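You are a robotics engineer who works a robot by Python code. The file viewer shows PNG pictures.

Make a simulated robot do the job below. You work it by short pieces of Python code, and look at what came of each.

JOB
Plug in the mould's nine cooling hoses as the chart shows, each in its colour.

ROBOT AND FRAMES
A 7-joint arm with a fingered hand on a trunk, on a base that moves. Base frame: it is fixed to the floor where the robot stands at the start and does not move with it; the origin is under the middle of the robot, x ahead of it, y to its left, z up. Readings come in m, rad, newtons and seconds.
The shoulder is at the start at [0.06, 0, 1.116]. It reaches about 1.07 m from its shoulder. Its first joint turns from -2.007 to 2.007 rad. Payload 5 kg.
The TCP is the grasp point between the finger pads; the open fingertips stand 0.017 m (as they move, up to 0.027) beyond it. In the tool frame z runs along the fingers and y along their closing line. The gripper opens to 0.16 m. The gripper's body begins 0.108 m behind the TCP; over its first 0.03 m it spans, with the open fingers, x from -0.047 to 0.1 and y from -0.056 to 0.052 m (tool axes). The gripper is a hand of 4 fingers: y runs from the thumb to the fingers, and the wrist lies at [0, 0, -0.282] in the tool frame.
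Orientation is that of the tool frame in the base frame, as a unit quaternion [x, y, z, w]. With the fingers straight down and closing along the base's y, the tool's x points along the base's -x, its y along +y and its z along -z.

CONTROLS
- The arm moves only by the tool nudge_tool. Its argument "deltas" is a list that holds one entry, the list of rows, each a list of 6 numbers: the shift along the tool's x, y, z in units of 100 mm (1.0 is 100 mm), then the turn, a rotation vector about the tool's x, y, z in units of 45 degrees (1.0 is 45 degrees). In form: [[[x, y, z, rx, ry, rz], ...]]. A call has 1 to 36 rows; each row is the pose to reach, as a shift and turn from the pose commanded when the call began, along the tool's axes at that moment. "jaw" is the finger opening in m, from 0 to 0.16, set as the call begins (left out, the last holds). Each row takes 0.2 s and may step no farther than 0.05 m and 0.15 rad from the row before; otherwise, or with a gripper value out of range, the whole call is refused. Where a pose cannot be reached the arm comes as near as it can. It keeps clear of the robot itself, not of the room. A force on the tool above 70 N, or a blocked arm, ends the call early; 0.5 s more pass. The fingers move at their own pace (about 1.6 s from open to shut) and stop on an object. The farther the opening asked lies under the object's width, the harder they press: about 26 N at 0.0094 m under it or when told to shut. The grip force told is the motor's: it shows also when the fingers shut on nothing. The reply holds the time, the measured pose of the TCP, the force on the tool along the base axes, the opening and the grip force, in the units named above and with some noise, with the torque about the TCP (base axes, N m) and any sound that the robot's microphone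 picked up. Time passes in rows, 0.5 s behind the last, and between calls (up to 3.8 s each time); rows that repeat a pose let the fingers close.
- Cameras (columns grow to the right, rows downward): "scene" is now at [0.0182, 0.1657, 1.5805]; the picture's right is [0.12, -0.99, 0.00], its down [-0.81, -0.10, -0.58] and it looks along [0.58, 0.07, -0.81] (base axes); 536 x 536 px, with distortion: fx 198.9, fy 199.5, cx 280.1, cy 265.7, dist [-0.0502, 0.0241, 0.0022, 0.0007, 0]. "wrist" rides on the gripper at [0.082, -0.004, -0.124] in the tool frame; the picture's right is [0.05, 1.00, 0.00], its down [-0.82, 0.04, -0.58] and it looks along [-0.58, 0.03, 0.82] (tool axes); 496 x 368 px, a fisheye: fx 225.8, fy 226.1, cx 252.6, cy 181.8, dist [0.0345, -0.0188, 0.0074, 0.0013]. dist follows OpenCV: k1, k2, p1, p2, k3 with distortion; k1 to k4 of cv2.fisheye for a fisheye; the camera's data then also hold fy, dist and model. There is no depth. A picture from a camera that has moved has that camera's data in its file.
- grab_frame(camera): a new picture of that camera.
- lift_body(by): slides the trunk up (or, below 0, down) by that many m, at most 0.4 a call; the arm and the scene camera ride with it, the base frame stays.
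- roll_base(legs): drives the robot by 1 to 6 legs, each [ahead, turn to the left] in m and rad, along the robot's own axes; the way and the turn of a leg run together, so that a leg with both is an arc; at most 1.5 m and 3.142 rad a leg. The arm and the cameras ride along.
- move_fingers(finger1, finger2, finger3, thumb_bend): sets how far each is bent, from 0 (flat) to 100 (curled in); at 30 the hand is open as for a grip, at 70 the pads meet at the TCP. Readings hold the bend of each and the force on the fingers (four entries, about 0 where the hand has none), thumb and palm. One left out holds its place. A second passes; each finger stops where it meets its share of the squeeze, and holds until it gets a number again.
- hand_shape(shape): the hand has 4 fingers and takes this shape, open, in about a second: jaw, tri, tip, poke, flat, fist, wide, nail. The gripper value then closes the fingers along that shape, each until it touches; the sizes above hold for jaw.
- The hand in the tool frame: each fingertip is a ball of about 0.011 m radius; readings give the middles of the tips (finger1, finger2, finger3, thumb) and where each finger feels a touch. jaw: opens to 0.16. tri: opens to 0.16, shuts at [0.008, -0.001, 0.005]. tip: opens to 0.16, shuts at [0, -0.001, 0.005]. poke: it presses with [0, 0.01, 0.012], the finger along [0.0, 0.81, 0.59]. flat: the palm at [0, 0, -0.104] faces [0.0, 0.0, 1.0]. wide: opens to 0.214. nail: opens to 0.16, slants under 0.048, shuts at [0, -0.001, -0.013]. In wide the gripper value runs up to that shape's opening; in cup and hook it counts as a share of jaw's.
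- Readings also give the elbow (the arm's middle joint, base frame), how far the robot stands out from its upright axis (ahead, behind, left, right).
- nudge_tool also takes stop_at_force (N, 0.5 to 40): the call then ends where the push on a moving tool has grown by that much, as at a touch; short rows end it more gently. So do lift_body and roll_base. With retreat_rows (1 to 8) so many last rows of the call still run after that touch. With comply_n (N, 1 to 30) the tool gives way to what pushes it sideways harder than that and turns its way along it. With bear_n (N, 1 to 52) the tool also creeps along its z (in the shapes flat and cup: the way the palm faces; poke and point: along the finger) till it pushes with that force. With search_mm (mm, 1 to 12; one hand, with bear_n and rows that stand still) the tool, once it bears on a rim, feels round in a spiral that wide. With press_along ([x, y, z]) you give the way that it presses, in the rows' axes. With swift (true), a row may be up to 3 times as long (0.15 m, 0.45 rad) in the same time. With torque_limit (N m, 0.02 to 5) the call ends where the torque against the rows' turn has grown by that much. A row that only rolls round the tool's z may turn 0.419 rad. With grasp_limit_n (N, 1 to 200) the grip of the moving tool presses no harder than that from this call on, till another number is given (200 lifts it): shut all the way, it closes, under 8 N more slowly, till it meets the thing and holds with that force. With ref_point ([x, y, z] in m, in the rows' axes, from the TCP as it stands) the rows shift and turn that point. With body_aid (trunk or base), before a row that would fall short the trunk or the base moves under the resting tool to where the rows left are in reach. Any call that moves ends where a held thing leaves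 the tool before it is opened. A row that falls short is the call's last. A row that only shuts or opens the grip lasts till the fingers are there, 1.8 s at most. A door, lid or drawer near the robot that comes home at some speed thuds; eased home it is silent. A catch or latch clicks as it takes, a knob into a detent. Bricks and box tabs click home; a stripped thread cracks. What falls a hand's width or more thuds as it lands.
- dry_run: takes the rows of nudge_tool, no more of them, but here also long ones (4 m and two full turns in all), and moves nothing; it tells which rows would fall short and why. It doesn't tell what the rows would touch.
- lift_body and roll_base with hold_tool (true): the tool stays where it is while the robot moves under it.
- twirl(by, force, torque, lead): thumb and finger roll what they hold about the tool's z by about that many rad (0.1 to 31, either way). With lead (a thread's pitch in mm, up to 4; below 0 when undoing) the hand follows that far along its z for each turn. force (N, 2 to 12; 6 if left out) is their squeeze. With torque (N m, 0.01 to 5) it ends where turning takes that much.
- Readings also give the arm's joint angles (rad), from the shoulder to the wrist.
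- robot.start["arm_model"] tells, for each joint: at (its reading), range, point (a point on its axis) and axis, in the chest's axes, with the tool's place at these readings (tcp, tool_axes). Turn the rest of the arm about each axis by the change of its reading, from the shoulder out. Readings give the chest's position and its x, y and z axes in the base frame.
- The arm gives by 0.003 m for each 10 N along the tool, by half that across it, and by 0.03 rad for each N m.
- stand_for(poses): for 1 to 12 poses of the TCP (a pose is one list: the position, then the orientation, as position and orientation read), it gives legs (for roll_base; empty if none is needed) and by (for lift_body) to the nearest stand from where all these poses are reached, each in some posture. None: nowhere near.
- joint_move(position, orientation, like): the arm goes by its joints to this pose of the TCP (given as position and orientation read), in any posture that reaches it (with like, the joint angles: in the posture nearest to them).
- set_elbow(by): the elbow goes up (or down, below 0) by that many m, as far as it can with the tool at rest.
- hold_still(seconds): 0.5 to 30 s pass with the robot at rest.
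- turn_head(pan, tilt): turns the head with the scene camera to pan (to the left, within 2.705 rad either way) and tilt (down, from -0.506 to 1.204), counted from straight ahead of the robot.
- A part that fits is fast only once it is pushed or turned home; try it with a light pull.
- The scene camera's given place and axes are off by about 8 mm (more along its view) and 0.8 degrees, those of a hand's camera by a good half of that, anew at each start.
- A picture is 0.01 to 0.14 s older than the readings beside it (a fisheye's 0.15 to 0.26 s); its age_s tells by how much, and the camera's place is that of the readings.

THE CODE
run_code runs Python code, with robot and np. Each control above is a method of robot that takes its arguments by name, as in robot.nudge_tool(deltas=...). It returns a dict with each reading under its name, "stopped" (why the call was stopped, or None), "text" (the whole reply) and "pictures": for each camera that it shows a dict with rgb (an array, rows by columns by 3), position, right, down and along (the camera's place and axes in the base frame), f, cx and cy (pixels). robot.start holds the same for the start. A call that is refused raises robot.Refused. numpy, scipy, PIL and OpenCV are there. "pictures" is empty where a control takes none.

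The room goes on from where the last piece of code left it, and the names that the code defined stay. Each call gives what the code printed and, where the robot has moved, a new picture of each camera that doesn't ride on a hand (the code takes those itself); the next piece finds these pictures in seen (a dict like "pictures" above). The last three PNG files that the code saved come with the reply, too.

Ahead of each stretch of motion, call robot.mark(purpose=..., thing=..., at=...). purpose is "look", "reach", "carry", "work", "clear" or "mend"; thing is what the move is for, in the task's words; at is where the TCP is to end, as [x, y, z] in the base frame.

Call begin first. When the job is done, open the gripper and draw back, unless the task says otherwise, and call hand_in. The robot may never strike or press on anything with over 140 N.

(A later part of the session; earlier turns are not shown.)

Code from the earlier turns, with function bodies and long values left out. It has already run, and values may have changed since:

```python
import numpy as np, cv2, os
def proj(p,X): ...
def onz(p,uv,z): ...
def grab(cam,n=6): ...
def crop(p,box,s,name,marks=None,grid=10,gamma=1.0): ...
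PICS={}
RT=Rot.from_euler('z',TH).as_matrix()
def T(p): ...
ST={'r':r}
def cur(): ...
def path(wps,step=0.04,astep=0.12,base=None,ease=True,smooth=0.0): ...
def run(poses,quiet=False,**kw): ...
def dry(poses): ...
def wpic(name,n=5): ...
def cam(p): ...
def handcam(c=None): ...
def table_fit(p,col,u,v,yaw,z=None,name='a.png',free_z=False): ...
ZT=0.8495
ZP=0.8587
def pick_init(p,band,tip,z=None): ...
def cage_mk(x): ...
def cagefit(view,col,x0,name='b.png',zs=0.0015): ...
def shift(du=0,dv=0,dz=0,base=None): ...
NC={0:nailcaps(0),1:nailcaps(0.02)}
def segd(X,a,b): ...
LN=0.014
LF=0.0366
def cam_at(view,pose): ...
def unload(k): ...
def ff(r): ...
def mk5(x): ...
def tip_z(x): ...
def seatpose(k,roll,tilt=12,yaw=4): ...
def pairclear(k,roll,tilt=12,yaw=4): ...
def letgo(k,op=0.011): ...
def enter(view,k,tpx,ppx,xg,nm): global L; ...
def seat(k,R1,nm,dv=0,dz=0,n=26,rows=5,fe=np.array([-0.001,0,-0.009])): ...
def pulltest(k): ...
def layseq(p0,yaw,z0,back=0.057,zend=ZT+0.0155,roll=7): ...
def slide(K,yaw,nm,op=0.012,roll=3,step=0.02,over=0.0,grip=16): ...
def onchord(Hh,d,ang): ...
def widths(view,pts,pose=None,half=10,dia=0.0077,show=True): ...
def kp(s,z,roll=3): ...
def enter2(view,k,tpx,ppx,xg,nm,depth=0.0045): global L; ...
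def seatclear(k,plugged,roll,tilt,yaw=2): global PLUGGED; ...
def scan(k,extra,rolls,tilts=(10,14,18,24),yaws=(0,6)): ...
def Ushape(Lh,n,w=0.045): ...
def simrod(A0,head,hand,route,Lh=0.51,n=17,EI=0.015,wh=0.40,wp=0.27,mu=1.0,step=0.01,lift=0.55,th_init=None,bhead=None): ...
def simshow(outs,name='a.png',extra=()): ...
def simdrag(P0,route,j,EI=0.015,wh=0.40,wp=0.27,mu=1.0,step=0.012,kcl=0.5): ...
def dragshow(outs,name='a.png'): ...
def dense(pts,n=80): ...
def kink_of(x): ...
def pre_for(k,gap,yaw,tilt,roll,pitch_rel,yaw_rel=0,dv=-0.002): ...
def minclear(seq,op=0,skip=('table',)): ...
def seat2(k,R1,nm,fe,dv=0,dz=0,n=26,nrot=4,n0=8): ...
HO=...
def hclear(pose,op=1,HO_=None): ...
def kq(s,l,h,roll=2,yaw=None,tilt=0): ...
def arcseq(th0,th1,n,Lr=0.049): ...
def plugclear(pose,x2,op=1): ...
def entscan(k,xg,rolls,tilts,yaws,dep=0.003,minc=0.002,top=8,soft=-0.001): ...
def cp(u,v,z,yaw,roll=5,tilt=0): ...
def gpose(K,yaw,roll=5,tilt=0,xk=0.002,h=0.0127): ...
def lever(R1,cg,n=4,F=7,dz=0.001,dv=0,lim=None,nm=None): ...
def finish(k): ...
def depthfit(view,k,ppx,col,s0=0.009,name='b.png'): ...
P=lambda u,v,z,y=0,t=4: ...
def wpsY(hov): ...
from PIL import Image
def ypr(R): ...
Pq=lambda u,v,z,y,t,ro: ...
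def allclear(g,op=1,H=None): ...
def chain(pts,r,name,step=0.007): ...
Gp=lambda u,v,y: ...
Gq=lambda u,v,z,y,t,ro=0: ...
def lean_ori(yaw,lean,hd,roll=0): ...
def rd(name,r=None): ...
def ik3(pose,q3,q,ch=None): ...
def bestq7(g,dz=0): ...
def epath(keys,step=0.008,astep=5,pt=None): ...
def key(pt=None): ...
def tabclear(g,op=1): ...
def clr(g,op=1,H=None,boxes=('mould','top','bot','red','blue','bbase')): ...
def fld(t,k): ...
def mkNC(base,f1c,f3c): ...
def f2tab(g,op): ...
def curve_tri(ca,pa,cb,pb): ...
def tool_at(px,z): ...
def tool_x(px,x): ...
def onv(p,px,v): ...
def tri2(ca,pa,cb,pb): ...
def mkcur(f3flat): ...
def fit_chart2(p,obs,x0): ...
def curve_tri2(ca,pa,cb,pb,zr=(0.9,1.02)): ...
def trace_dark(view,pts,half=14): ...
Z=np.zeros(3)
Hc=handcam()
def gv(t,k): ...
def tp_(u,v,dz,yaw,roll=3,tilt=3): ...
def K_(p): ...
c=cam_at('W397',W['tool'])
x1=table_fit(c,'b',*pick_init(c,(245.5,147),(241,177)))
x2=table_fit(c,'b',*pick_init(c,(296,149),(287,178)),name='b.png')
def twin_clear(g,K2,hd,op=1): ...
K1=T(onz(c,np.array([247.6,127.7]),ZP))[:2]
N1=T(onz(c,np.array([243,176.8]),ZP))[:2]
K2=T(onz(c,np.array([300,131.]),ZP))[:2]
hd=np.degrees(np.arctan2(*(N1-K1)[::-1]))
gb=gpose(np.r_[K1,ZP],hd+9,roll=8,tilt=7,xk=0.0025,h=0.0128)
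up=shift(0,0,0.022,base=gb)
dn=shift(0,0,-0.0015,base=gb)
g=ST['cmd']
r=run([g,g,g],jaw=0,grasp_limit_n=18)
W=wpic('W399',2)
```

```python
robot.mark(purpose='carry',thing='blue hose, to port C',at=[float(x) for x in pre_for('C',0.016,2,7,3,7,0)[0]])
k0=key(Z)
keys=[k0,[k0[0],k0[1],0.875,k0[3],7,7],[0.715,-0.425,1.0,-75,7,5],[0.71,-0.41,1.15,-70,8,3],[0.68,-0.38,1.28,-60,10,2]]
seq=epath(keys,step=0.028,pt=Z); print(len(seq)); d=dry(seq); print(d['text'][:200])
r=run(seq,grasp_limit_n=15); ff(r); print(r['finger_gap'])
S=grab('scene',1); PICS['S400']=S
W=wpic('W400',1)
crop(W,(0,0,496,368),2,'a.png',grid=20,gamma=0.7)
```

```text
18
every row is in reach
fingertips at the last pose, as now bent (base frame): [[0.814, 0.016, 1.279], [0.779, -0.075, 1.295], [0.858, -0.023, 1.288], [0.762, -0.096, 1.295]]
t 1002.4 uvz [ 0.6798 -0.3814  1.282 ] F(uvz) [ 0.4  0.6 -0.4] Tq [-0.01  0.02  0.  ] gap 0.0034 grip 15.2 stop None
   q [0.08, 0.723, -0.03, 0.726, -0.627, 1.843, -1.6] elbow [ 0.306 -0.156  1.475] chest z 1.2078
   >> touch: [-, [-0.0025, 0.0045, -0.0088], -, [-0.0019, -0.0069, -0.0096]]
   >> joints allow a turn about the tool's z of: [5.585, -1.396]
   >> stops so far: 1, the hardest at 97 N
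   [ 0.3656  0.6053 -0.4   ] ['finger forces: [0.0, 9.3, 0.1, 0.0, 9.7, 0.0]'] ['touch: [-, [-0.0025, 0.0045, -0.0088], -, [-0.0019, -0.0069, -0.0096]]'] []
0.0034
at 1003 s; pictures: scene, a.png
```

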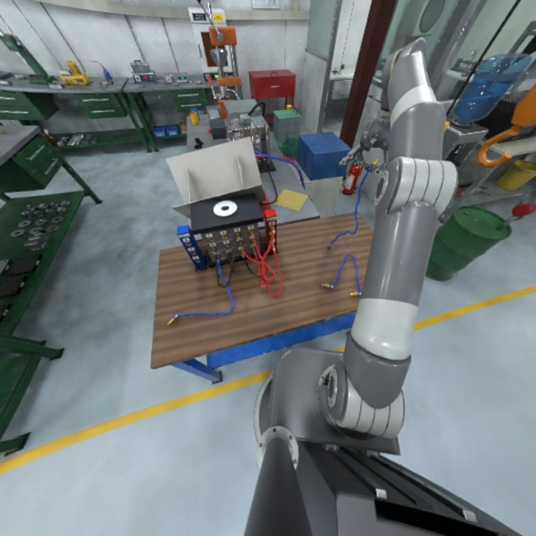

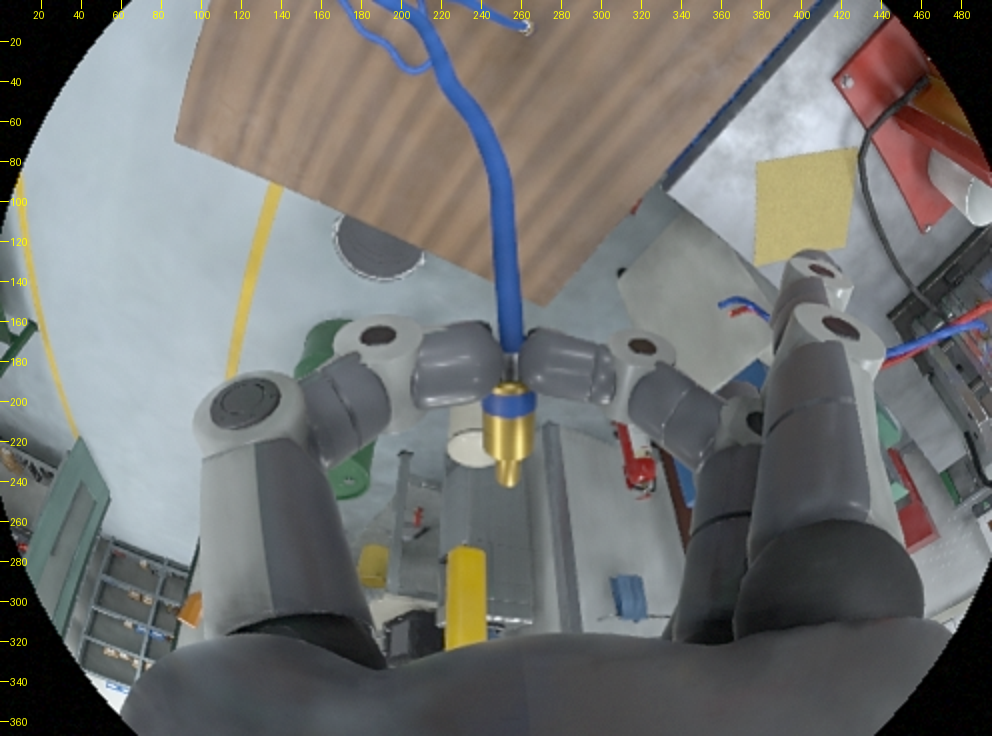

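```python
S=grab('scene',1); PICS['S401']=S; W=wpic('W401',1); c=cam_at('W401',W['tool']); cs=cam(S)
xg=cagefit('W401','b',[-0.001,-0.008,0.0345,-12,0])
crop(S,(310,150,400,270),7,'a.png',grid=10,gamma=0.8)
crop(W,(150,0,330,100),5,'c.png',grid=10,gamma=0.8)
```

```text
cage: y -0.0034 z -0.0063 along 0.0355 pitch -12.0 yaw 6.7 cost 349
at 1003 s; pictures: b.png, a.png, c.png
```

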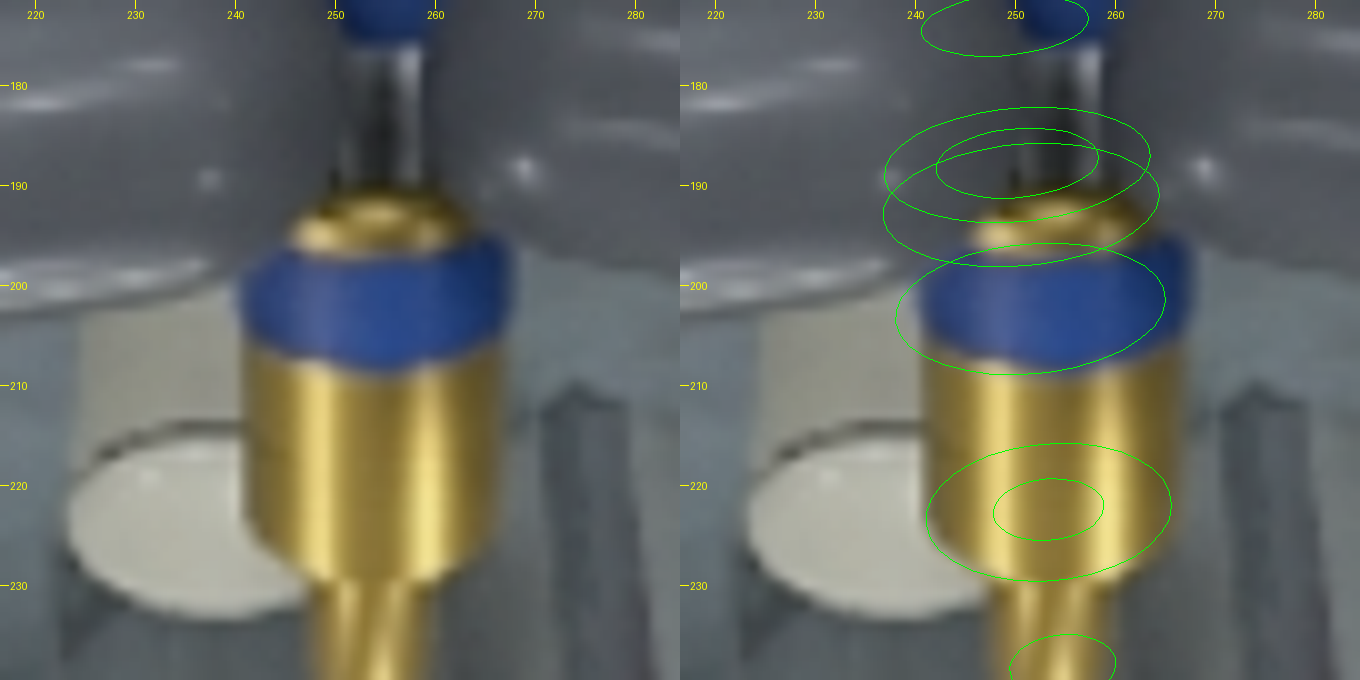

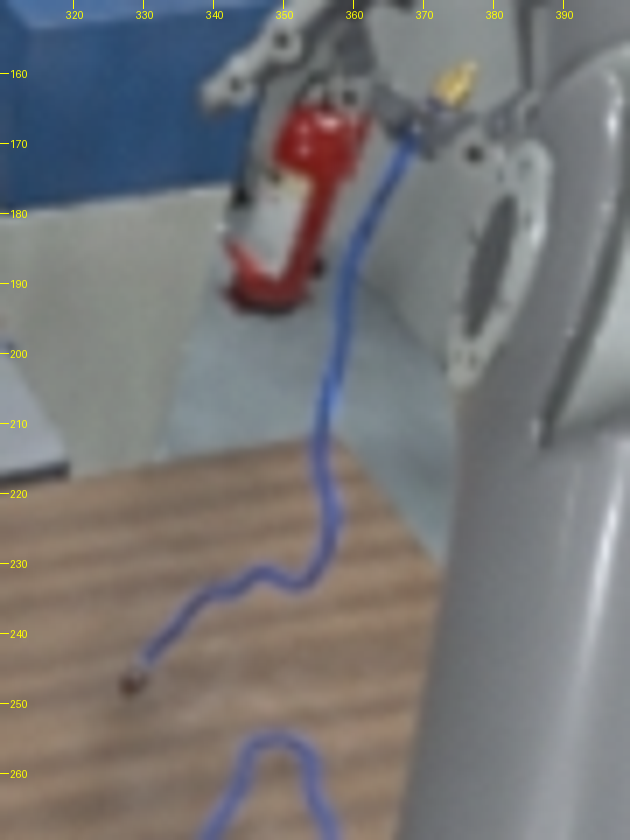

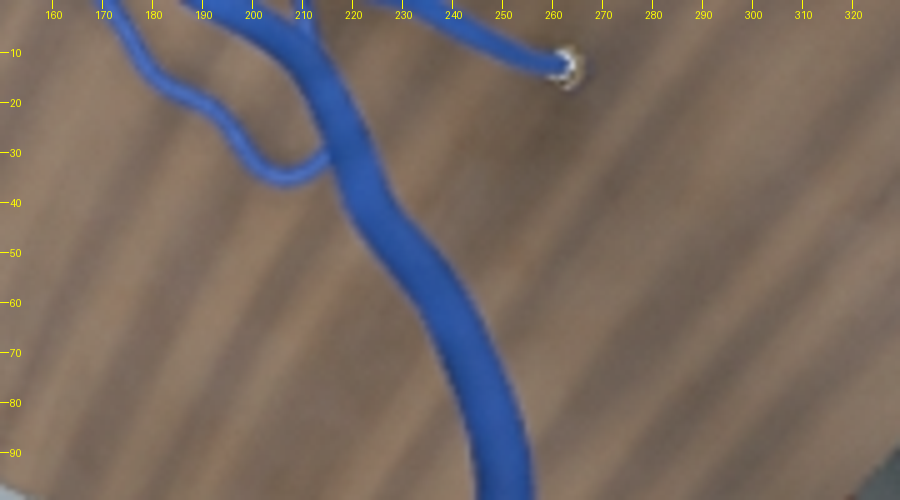

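```python
print(tri2(c,(262,12.5),cs,(330,244)),tri2(c,(263,13.5),cs,(328,247.5)), T(cur()[0]))
for p in [(360,186),(356,205),(355,215),(356.5,226),(352,233),(347,231),(339,234.5)]: pass
curve_tri2(cs,[(364,177),(360,186),(358,196),(356,207)],c,[(254,170),(252,100),(247,75),(238,57),(222,38),(214,18),(206,7),(188,-3)],zr=(1.0,1.3))
```

```text
(array([ 0.6683, -0.3071,  0.8947]), np.float64(0.0005)) (array([ 0.6752, -0.3079,  0.8582]), np.float64(0.0011)) [ 0.6798 -0.3814  1.282 ]
(364, 177) [ 0.6687 -0.3648  1.2612] 0.33 z range [1.26  1.261]
(360, 186) [ 0.6648 -0.3582  1.2262] 0.18 z range [1.225 1.254]
(358, 196) [ 0.6794 -0.3797  1.1662] 0.19 z range [1.161 1.209]
(356, 207) [ 0.6109 -0.3294  1.1713] 0.14 z range [1.078 1.176]
at 1003 s; pictures: none, as the robot has not moved
```

```python
k0=key(Z)
keys=[k0,[0.64,-0.33,1.37,-52,13,2],[0.54,-0.08,1.40,-25,18,2],[0.54,0.20,1.40,0,22,2],[0.60,0.38,1.37,12,27,2],[0.70,0.495,1.335,20,32,2]]
seq=epath(keys,step=0.03,pt=Z); print(len(seq)); d=dry(seq); print(d['text'][:500])
```

```text
36
every row is in reach
fingertips at the last pose, as now bent (base frame): [[0.364, 0.788, 1.321], [0.44, 0.733, 1.345], [0.408, 0.817, 1.351], [0.458, 0.712, 1.346]]
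at 1003 s; pictures: scene
```

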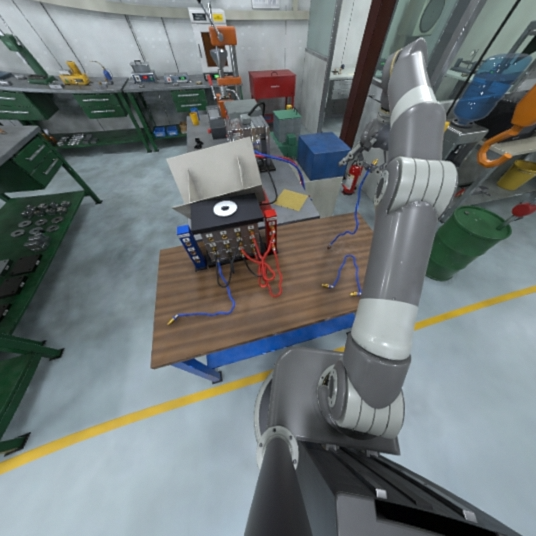

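```python
r=run(seq); ff(r); print(r['finger_gap'])
S=grab('scene',1); PICS['S402']=S; W=wpic('W402',1); c=cam_at('W402',W['tool']); cs=cam(S)
crop(S,(90,170,230,330),6,'a.png',grid=10,gamma=0.8)
crop(W,(0,0,496,368),2,'b.png',grid=20,gamma=0.8)
```

```text
t 1010.3 uvz [0.7012 0.4935 1.3352] F(uvz) [-0.2 -0.1 -1.2] Tq [ 0.01 -0.02 -0.01] gap 0.0033 grip 14.7 stop None
   q [-1.004, 0.862, 0.497, 0.48, -1.086, 1.59, -1.545] elbow [0.304 0.172 1.431] chest z 1.2078
   >> touch: [-, [-0.0023, 0.0041, -0.0094], -, [-0.0024, -0.0072, -0.0103]]
   >> joints allow a turn about the tool's z of: [4.538, -1.396]
   >> stops so far: 1, the hardest at 97 N
   [-0.1702 -0.145  -1.2   ] ['finger forces: [0.0, 9.1, 0.2, 0.0, 9.2, 0.1]'] ['touch: [-, [-0.0023, 0.0041, -0.0094], -, [-0.0024, -0.0072, -0.0103]]'] []
0.0033
at 1011 s; pictures: scene, a.png, b.png
```

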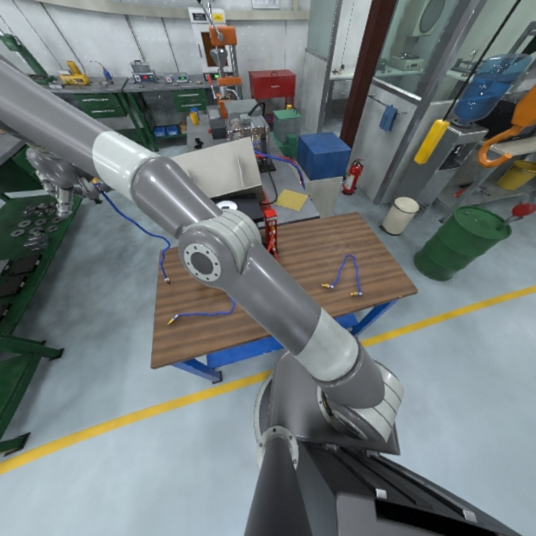

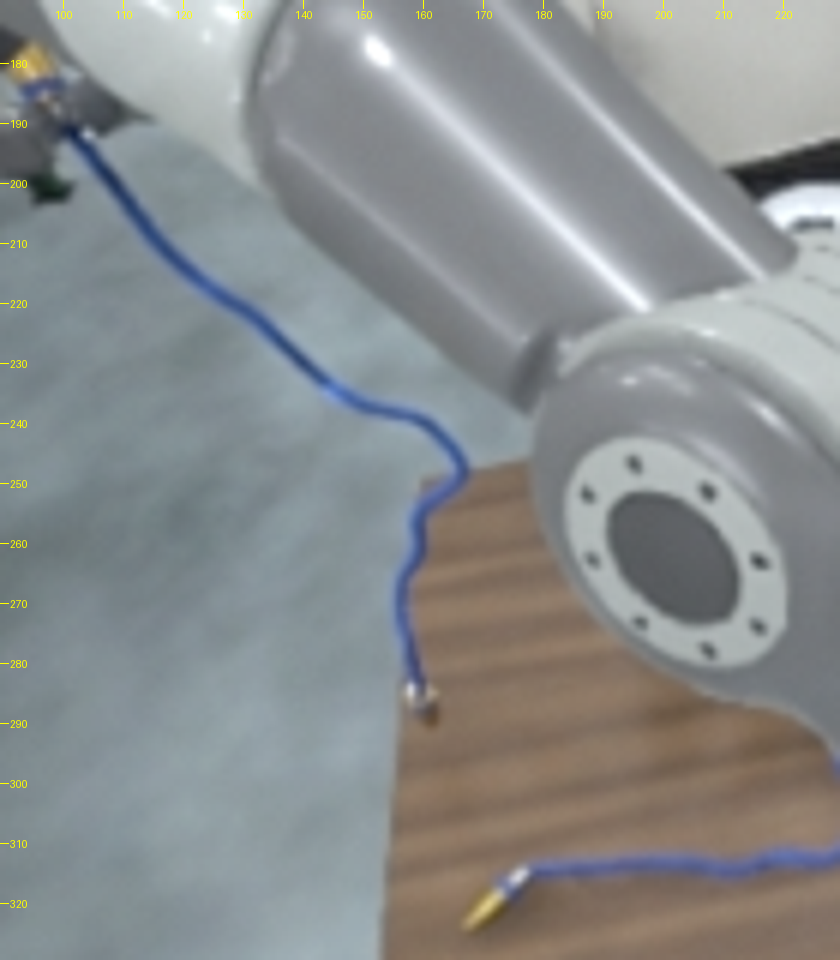

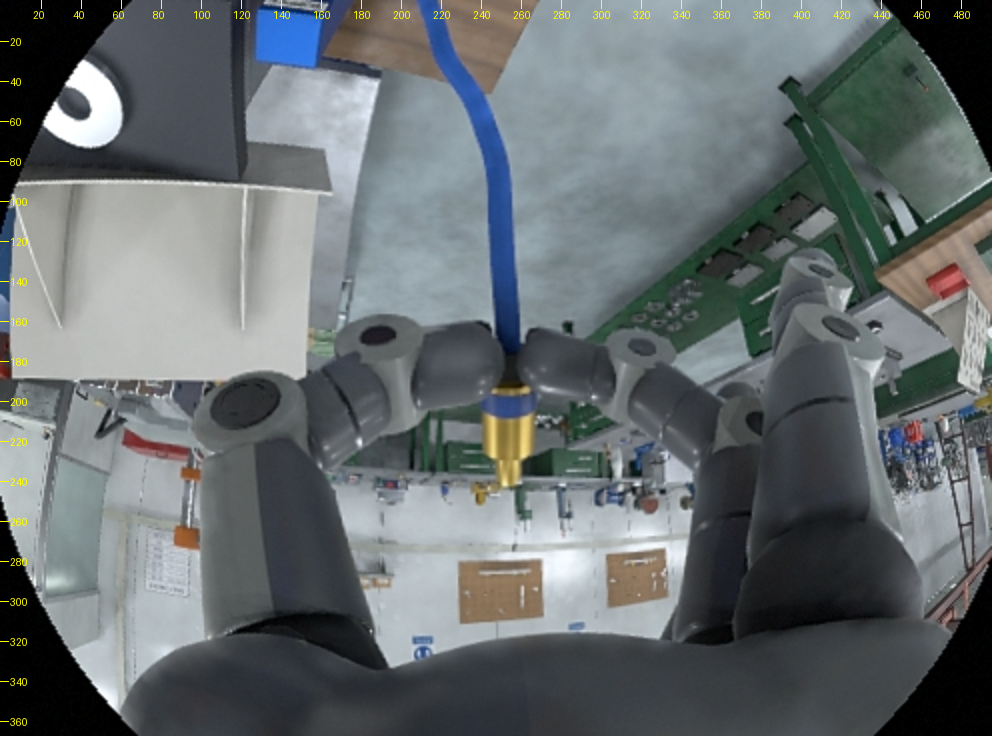

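```python
ims=[]; 
for i in range(12):
    p=robot.grab_frame(camera='scene'); pic=p['pictures']['scene']; ims.append(crop(pic,(140,225,190,305),5,None,grid=10,gamma=0.8))
    if i in (0,11): print(p.get('time'),p['text'][:60])
out=Image.new('RGB',(250*6,800))
for i,im in enumerate(ims): out.paste(im,(250*(i%6),400*(i//6)))
out.save('a.png')
for z in (0.90,0.92,0.94): print(z,T(onz(cs,np.array([163.5,282.]),z)).round(3))
```

```text
None taken
None taken
0.9 [0.664 0.516 0.9  ]
0.92 [0.649 0.507 0.92 ]
0.94 [0.634 0.497 0.94 ]
at 1019 s; pictures: a.png
```

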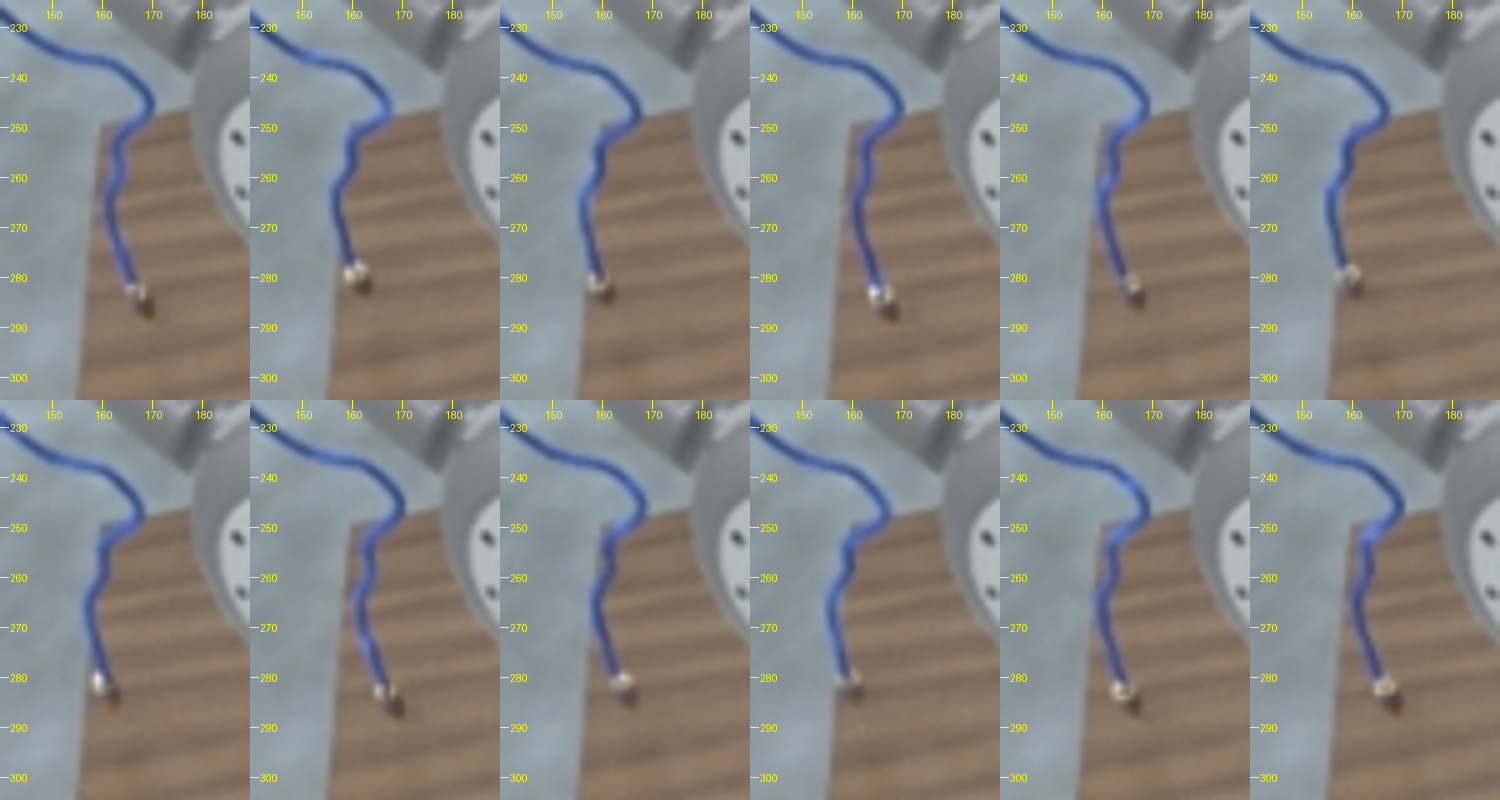

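```python
k0=key(Z)
keys=[k0,[0.718,0.495,1.296,20,32,2],[0.68,0.475,1.277,20,30,2],[0.63,0.445,1.205,17,25,2],[0.575,0.405,1.115,12,18,2]]
seq=epath(keys,step=0.016,pt=Z); print(len(seq)); d=dry(seq); print(d['text'][:30])
r=run(seq); ff(r); print(r['finger_gap'])
S=grab('scene',1); PICS['S403']=S; W=wpic('W403',1); c=cam_at('W403',W['tool']); cs=cam(S)
crop(S,(130,220,250,340),7,'a.png',grid=10,gamma=0.8)
crop(W,(0,0,496,368),2,'b.png',grid=20,gamma=0.8)
```

```text
20
every row is in reach
fingerti
t 1028.2 uvz [0.5749 0.4041 1.115 ] F(uvz) [-0.9 -0.5 -1. ] Tq [-0.02 -0.05  0.  ] gap 0.001 grip 14.7 stop None
   q [-0.724, 0.581, 0.595, 1.529, -0.883, 1.056, -0.934] elbow [0.278 0.072 1.513] chest z 1.2078
   >> touch: [-, [-0.0055, 0.0041, -0.0028], -, [-0.0044, -0.0068, -0.004]]
   >> joints allow a turn about the tool's z of: [4.887, -2.094]
   >> stops so far: 1, the hardest at 97 N
   [-0.8649 -0.502  -1.    ] ['finger forces: [0.1, 12.5, 0.0, 0.1, 13.0, 0.1]'] ['touch: [-, [-0.0055, 0.0041, -0.0028], -, [-0.0044, -0.0068, -0.004]]'] []
0.001
at 1028 s; pictures: scene, a.png, b.png
```

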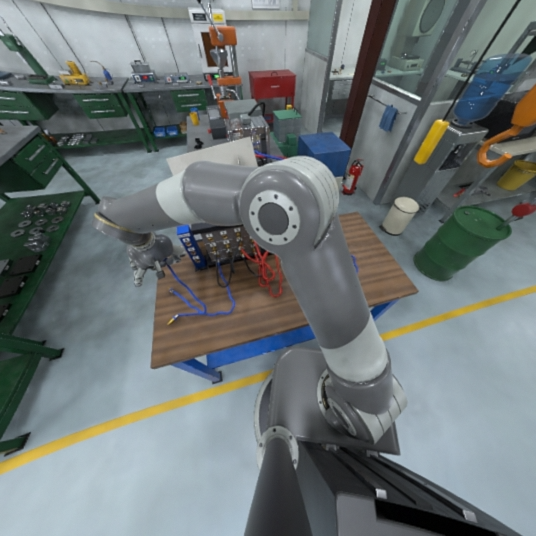

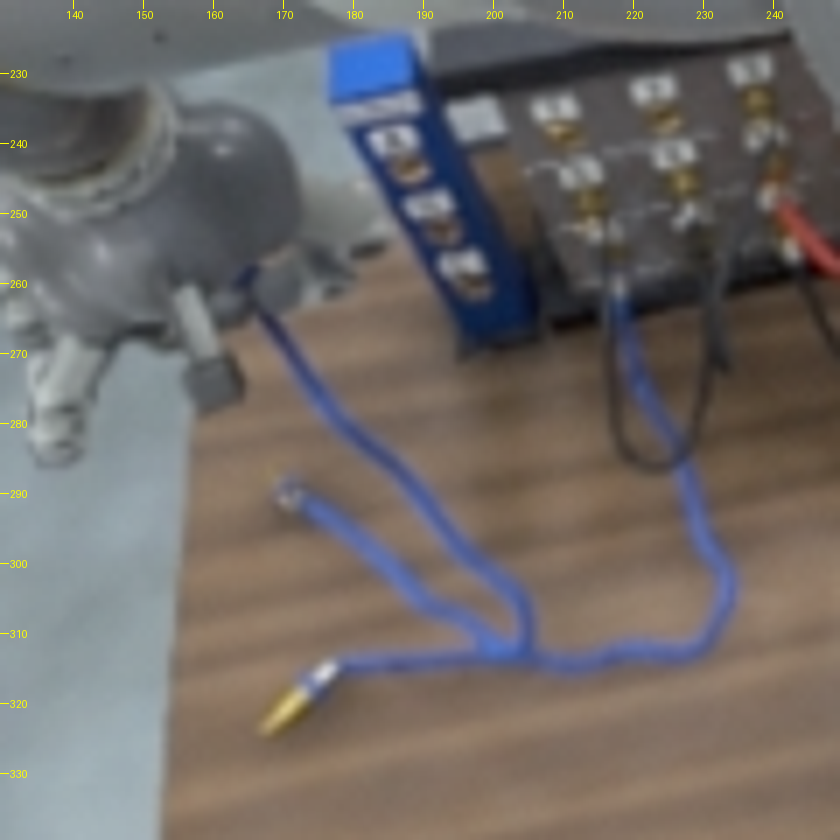

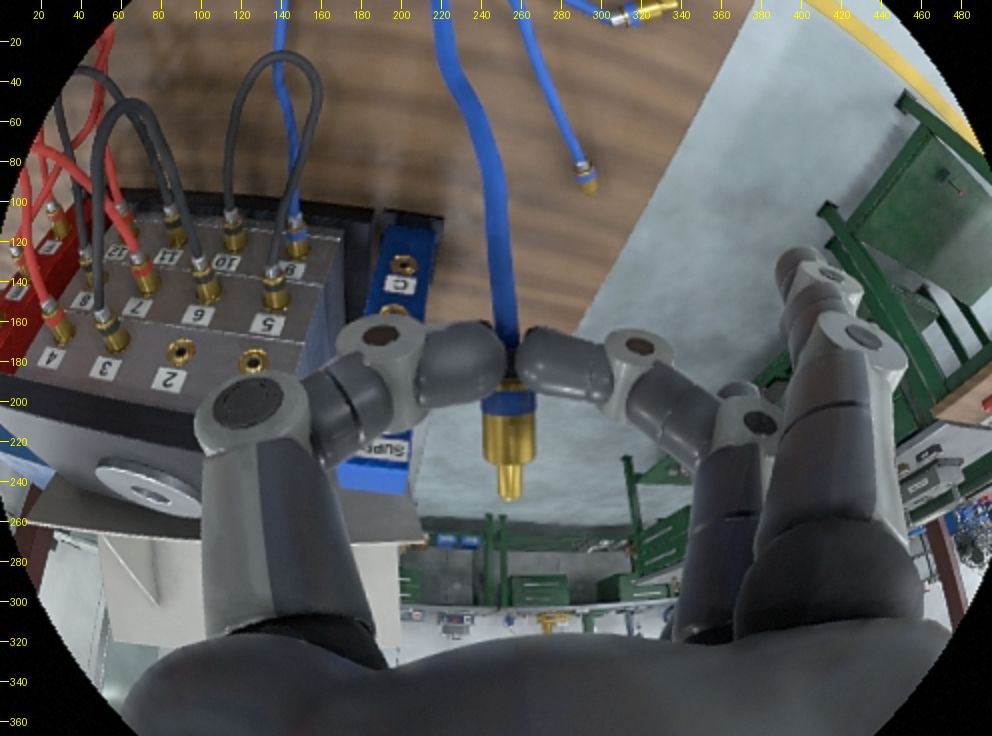

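```python
W=wpic('W404',3); c=cam_at('W404',W['tool']); S=grab('scene',3); cs=cam(S)
crop(W,(270,60,320,110),14,'a.png',grid=5,gamma=0.7)
crop(W,(215,150,295,260),8,'b.png',grid=10,gamma=0.7)
crop(S,(160,278,185,303),28,'c.png',grid=5,gamma=0.8)
print(tri2(c,(291.5,80.5),cs,(171.3,290.7)))
for pr in (-15,-20,-25,-30):
  for z0 in (-0.007,-0.004):
    c_,a_=cage_mk([-0.001,z0,0.035,pr,0]); print(pr,z0,proj(Hc,np.array([c_+LN*a_,c_,c_-0.018*a_,c_-LF*a_]))[:,1].round(1))
```

```text
(array([0.6047, 0.4767, 0.9055]), np.float64(0.0043))
-15 -0.007 [240.8 224.3 200.8 173.9]
-15 -0.004 [237.6 221.2 197.9 171.3]
-20 -0.007 [244.  226.4 201.7 173.8]
-20 -0.004 [240.8 223.2 198.7 171.2]
-25 -0.007 [247.  228.3 202.4 173.8]
-25 -0.004 [243.6 225.  199.4 171.2]
-30 -0.007 [249.6 229.9 202.9 173.8]
-30 -0.004 [246.1 226.5 199.9 171.2]
at 1028 s; pictures: a.png, b.png, c.png
```

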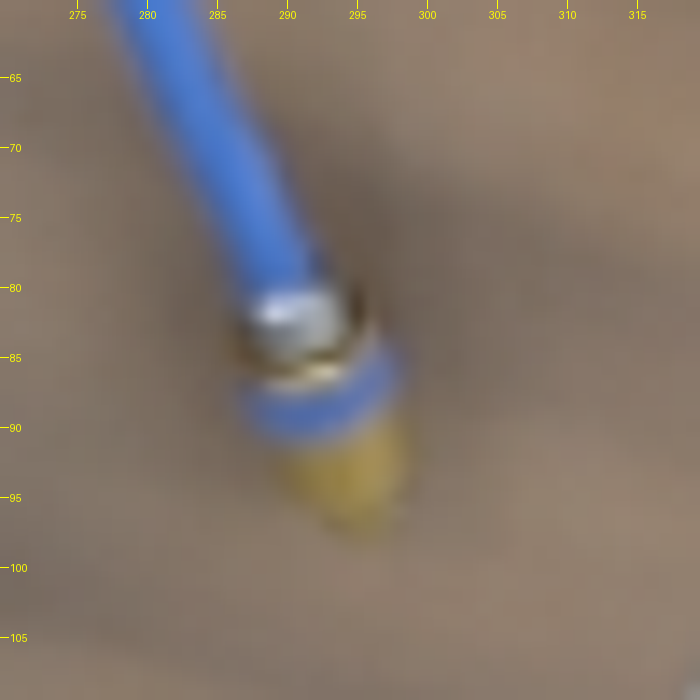

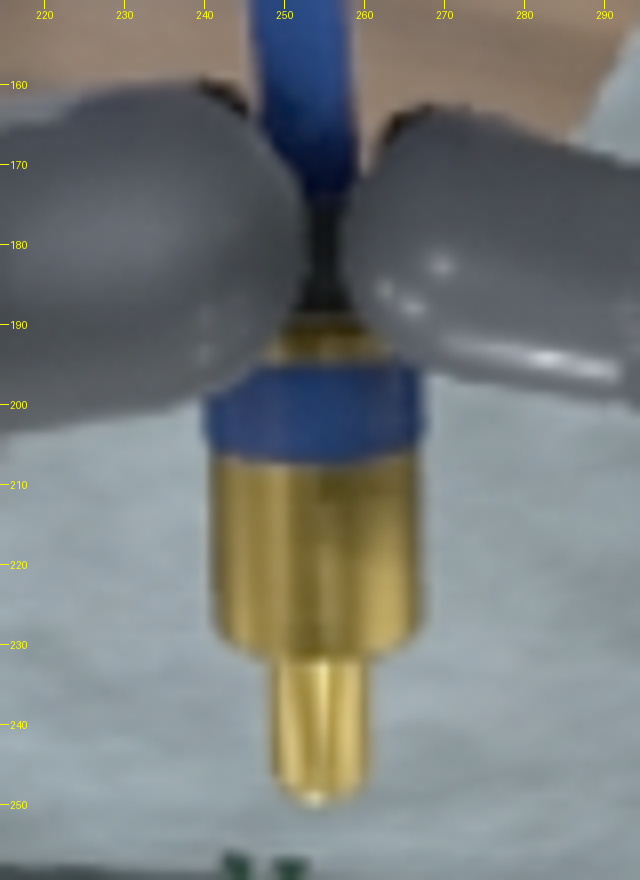

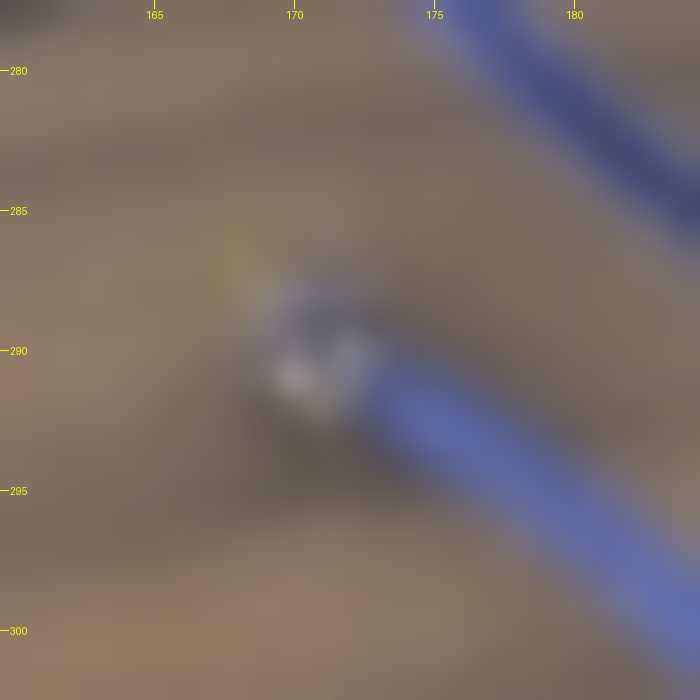

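```python
k0=key(Z)
keys=[k0,[0.590,0.385,1.04,9,14,3],[0.618,0.366,0.97,5,8,4],[0.648,0.357,0.915,3,3,4]]
seq=epath(keys,step=0.016,pt=Z); print(len(seq)); d=dry(seq); print(d['text'][:30]); print(clr(seq[-1],0,{'105':HO['105']}))
r=run(seq); ff(r); print(r['finger_gap'])
S=grab('scene',1); PICS['S405']=S; W=wpic('W405',2); c=cam_at('W405',W['tool']); cs=cam(S)
crop(S,(130,220,250,340),7,'a.png',grid=10,gamma=0.8)
crop(W,(0,0,496,368),2,'b.png',grid=20,gamma=0.8)
```

```text
16
every row is in reach
fingerti
([('top', (0.0347, 'body0')), ('plug5', (0.0399, 'th2'))], {'105': (0.0236, 'th2')}, 0.0613)
t 1031.9 uvz [0.6485 0.3562 0.9155] F(uvz) [ 0.  -0.7 -1.6] Tq [-0.03  0.01 -0.03] gap 0.0011 grip 6.5 stop None
   q [-0.658, 1.033, 0.527, 1.239, -0.815, 1.075, -1.065] elbow [0.388 0.083 1.377] chest z 1.2078
   >> touch: [-, [-0.0039, 0.0036, -0.003], -, [-0.0034, -0.0057, -0.0032]]
   >> joints allow a turn about the tool's z of: [5.236, -2.094]
   >> stops so far: 1, the hardest at 97 N
   [ 0.0417 -0.6695 -1.6   ] ['finger forces: [0.1, 6.9, 0.0, 0.1, 7.6, 0.0]'] ['touch: [-, [-0.0039, 0.0036, -0.003], -, [-0.0034, -0.0057, -0.0032]]'] []
0.0011
at 1032 s; pictures: scene, a.png, b.png
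```

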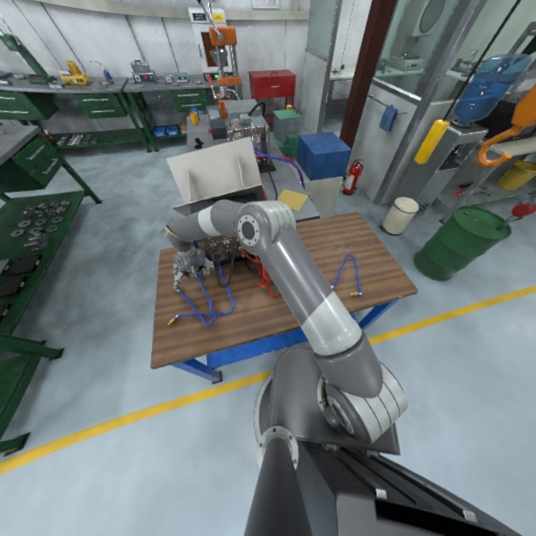

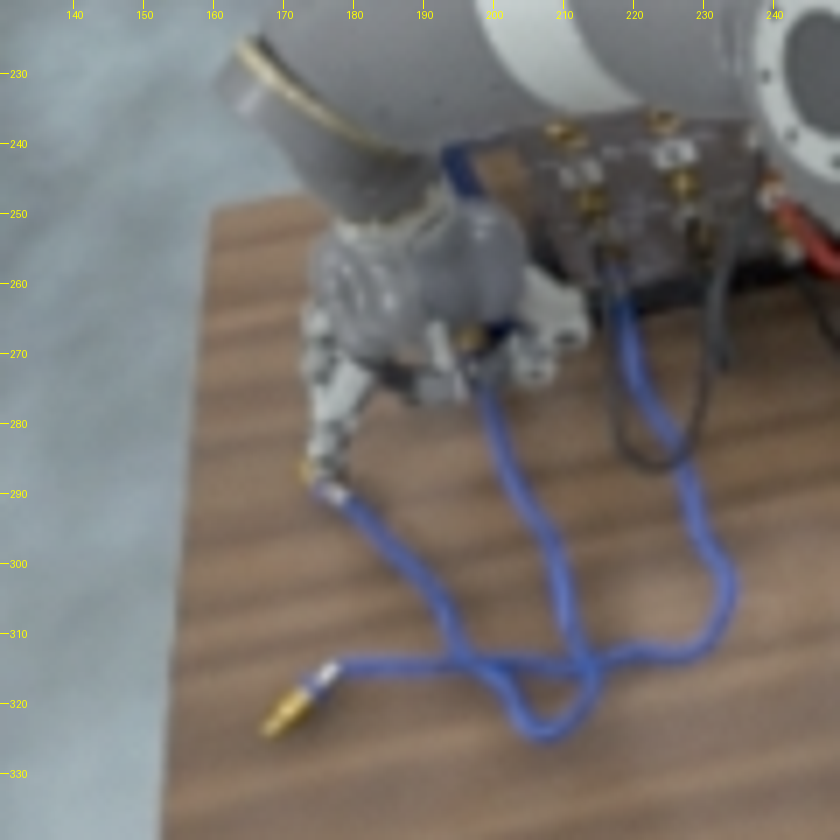

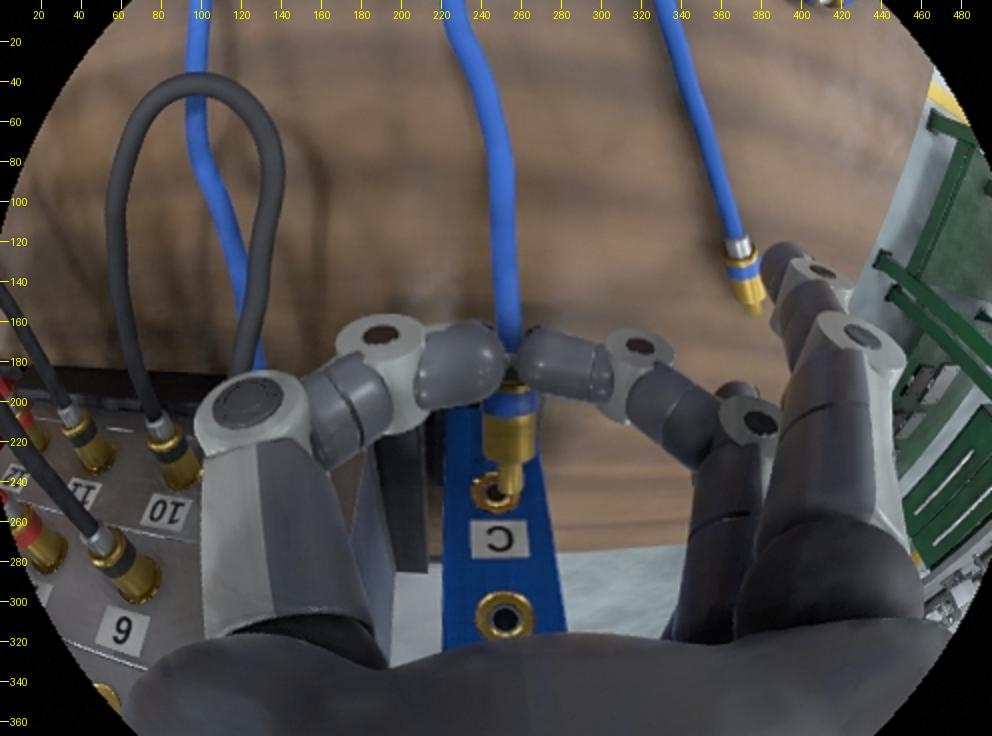

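```python
gr=gpose(np.array([0.643,0.376,ZP]),3,roll=7.5,tilt=7,xk=0.0025,h=0.0128); tg=T(gr[0]); print(tg,clr(gr,1,{'105':HO['105'],'9':HO['9']}))
robot.mark(purpose='mend',thing='blue plug, new grip on its ferrule',at=[float(x) for x in gr[0]])
k0=key(Z)
seq=epath([k0,[tg[0],tg[1],0.885,3,6,7],[tg[0],tg[1],tg[2]+0.010,3,7,7.5]],step=0.014,pt=Z)
r=run(seq,quiet=True)
r=run(path([shift(0,0,-0.001,base=gr)],step=0.005),stop_at_force=5); ff(r); print(r['finger_gap'])
W=wpic('W406',2)
crop(W,(200,130,330,260),7,'a.png',grid=10,gamma=0.7,marks=proj(handcam(),np.array([[0.0025,-0.0014,-0.008]])))
```

```text
[0.6465 0.3788 0.8497] ([('plug5', (0.0481, 'body0')), ('blue', (0.0526, 'body0'))], {'105': (0.0206, 'th2'), '9': (0.0284, 'th2')}, 0.0166)
   (ended 0.0065 m, 0.005 rad off the last row)
t 1034.8 uvz [0.647  0.3788 0.8552] F(uvz) [ 0.4 -0.1  1.6] Tq [ 0.12  0.03 -0.04] gap 0.0004 grip 15.1 stop stopped in row 4: the force on the tool changed by as much as was asked; the commanded pose now lies on the row's line, as far along as the tool got
   q [-0.675, 1.103, 0.508, 1.286, -0.813, 0.84, -0.918] elbow [0.396 0.091 1.351] chest z 1.2078
   >> touch: [[0.0324, 0.0941, 0.0147], [-0.0051, 0.0045, -0.0032], [-0.0228, 0.0968, 0.0102], [-0.004, -0.0056, -0.0039]]
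   >> joints allow a turn about the tool's z of: [5.061, -2.269]
   >> stops so far: 1, the hardest at 97 N
   >> stopped in row 4: the force on the tool changed by as much as was asked; the commanded pose now lies on the row's line, as far along as the tool got
   [ 0.4073 -0.0642  1.6   ] ['finger forces: [0.3, 12.6, 1.0, 0.0, 14.1, 0.0]'] ['touch: [[0.0324, 0.0941, 0.0147], [-0.0051, 0.0045, -0.0032], [-0.0228, 0.0968, 0.0102], [-0.004, -0.0056, -0.0039]]'] []
0.0004
at 1035 s; pictures: scene, a.png
```

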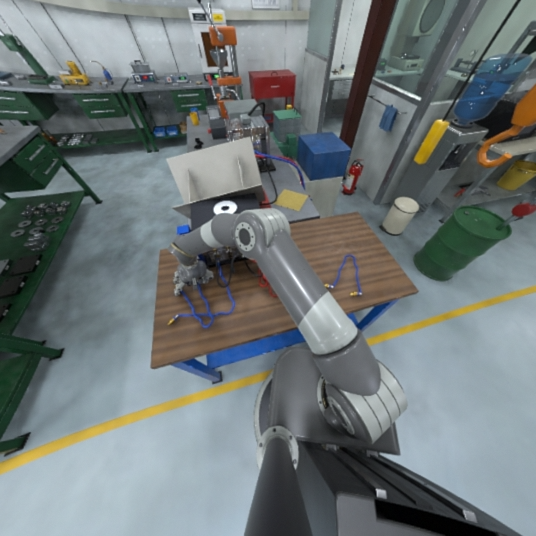

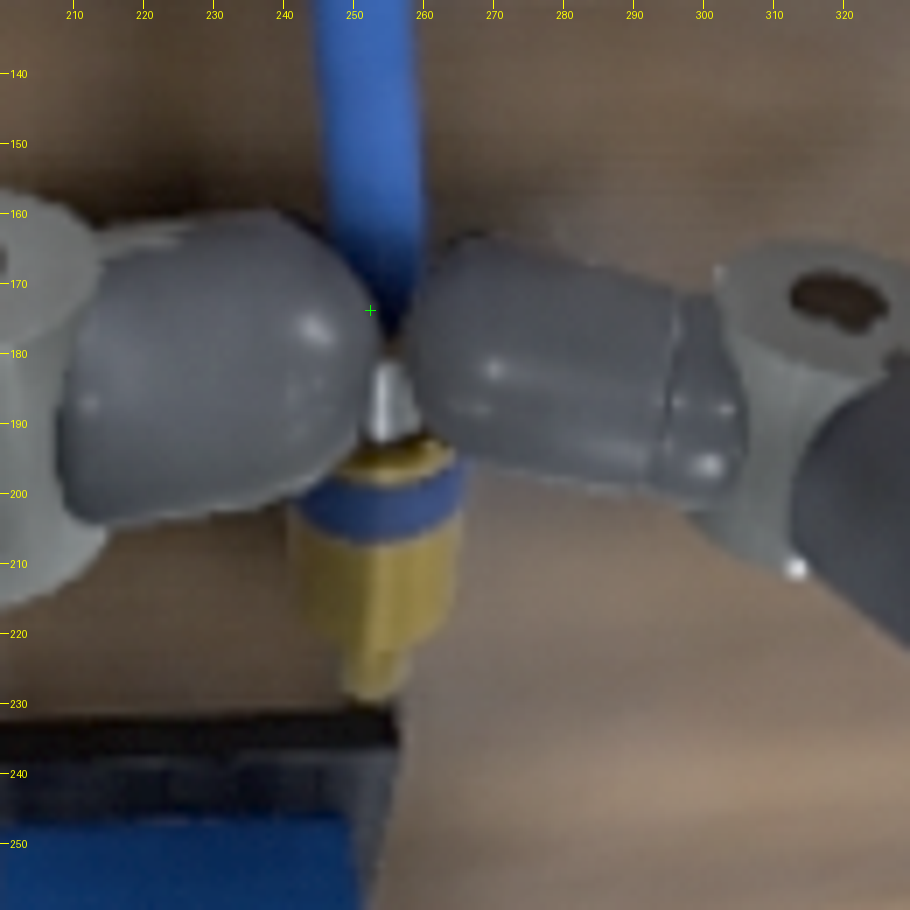

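```python
Kk=T(onz(cam_at('W406',W['tool']),np.array([254.5,177.]),ZP)); print(Kk)
gr=gpose(np.array([Kk[0],Kk[1],ZP]),3,roll=7,tilt=7,xk=0.0025,h=0.0128); print(T(gr[0]))
g=ST['cmd']; mid=((g[0]+gr[0])/2,gr[1])
r=run([g,g,mid,gr,shift(0,0,-0.001,base=gr)],jaw=0.014); ff(r)
W=wpic('W407',2)
crop(W,(200,130,330,260),7,'a.png',grid=10,gamma=0.7,marks=proj(handcam(),np.array([[0.0025,-0.0014,-0.008]])))
```

```text
[0.6498 0.3787 0.8587]
[0.6533 0.3814 0.8497]
t 1036.6 uvz [0.654  0.3795 0.85  ] F(uvz) [-0.2 -1.4  3.9] Tq [-0.1   0.04  0.  ] gap 0.0145 grip 0.0 stop None
   q [-0.691, 1.124, 0.497, 1.251, -0.822, 0.85, -0.923] elbow [0.402 0.099 1.342] chest z 1.2079
   >> touch: [-, -, -, [0.0061, -0.0197, -0.0029]]
   >> joints allow a turn about the tool's z of: [5.061, -2.094]
   >> stops so far: 1, the hardest at 97 N
   [-0.1788 -1.445   3.9   ] ['finger forces: [0.1, 0.1, 0.0, 0.0, 4.0, 0.0]'] ['touch: [-, -, -, [0.0061, -0.0197, -0.0029]]'] []
at 1037 s; pictures: scene, a.png
```

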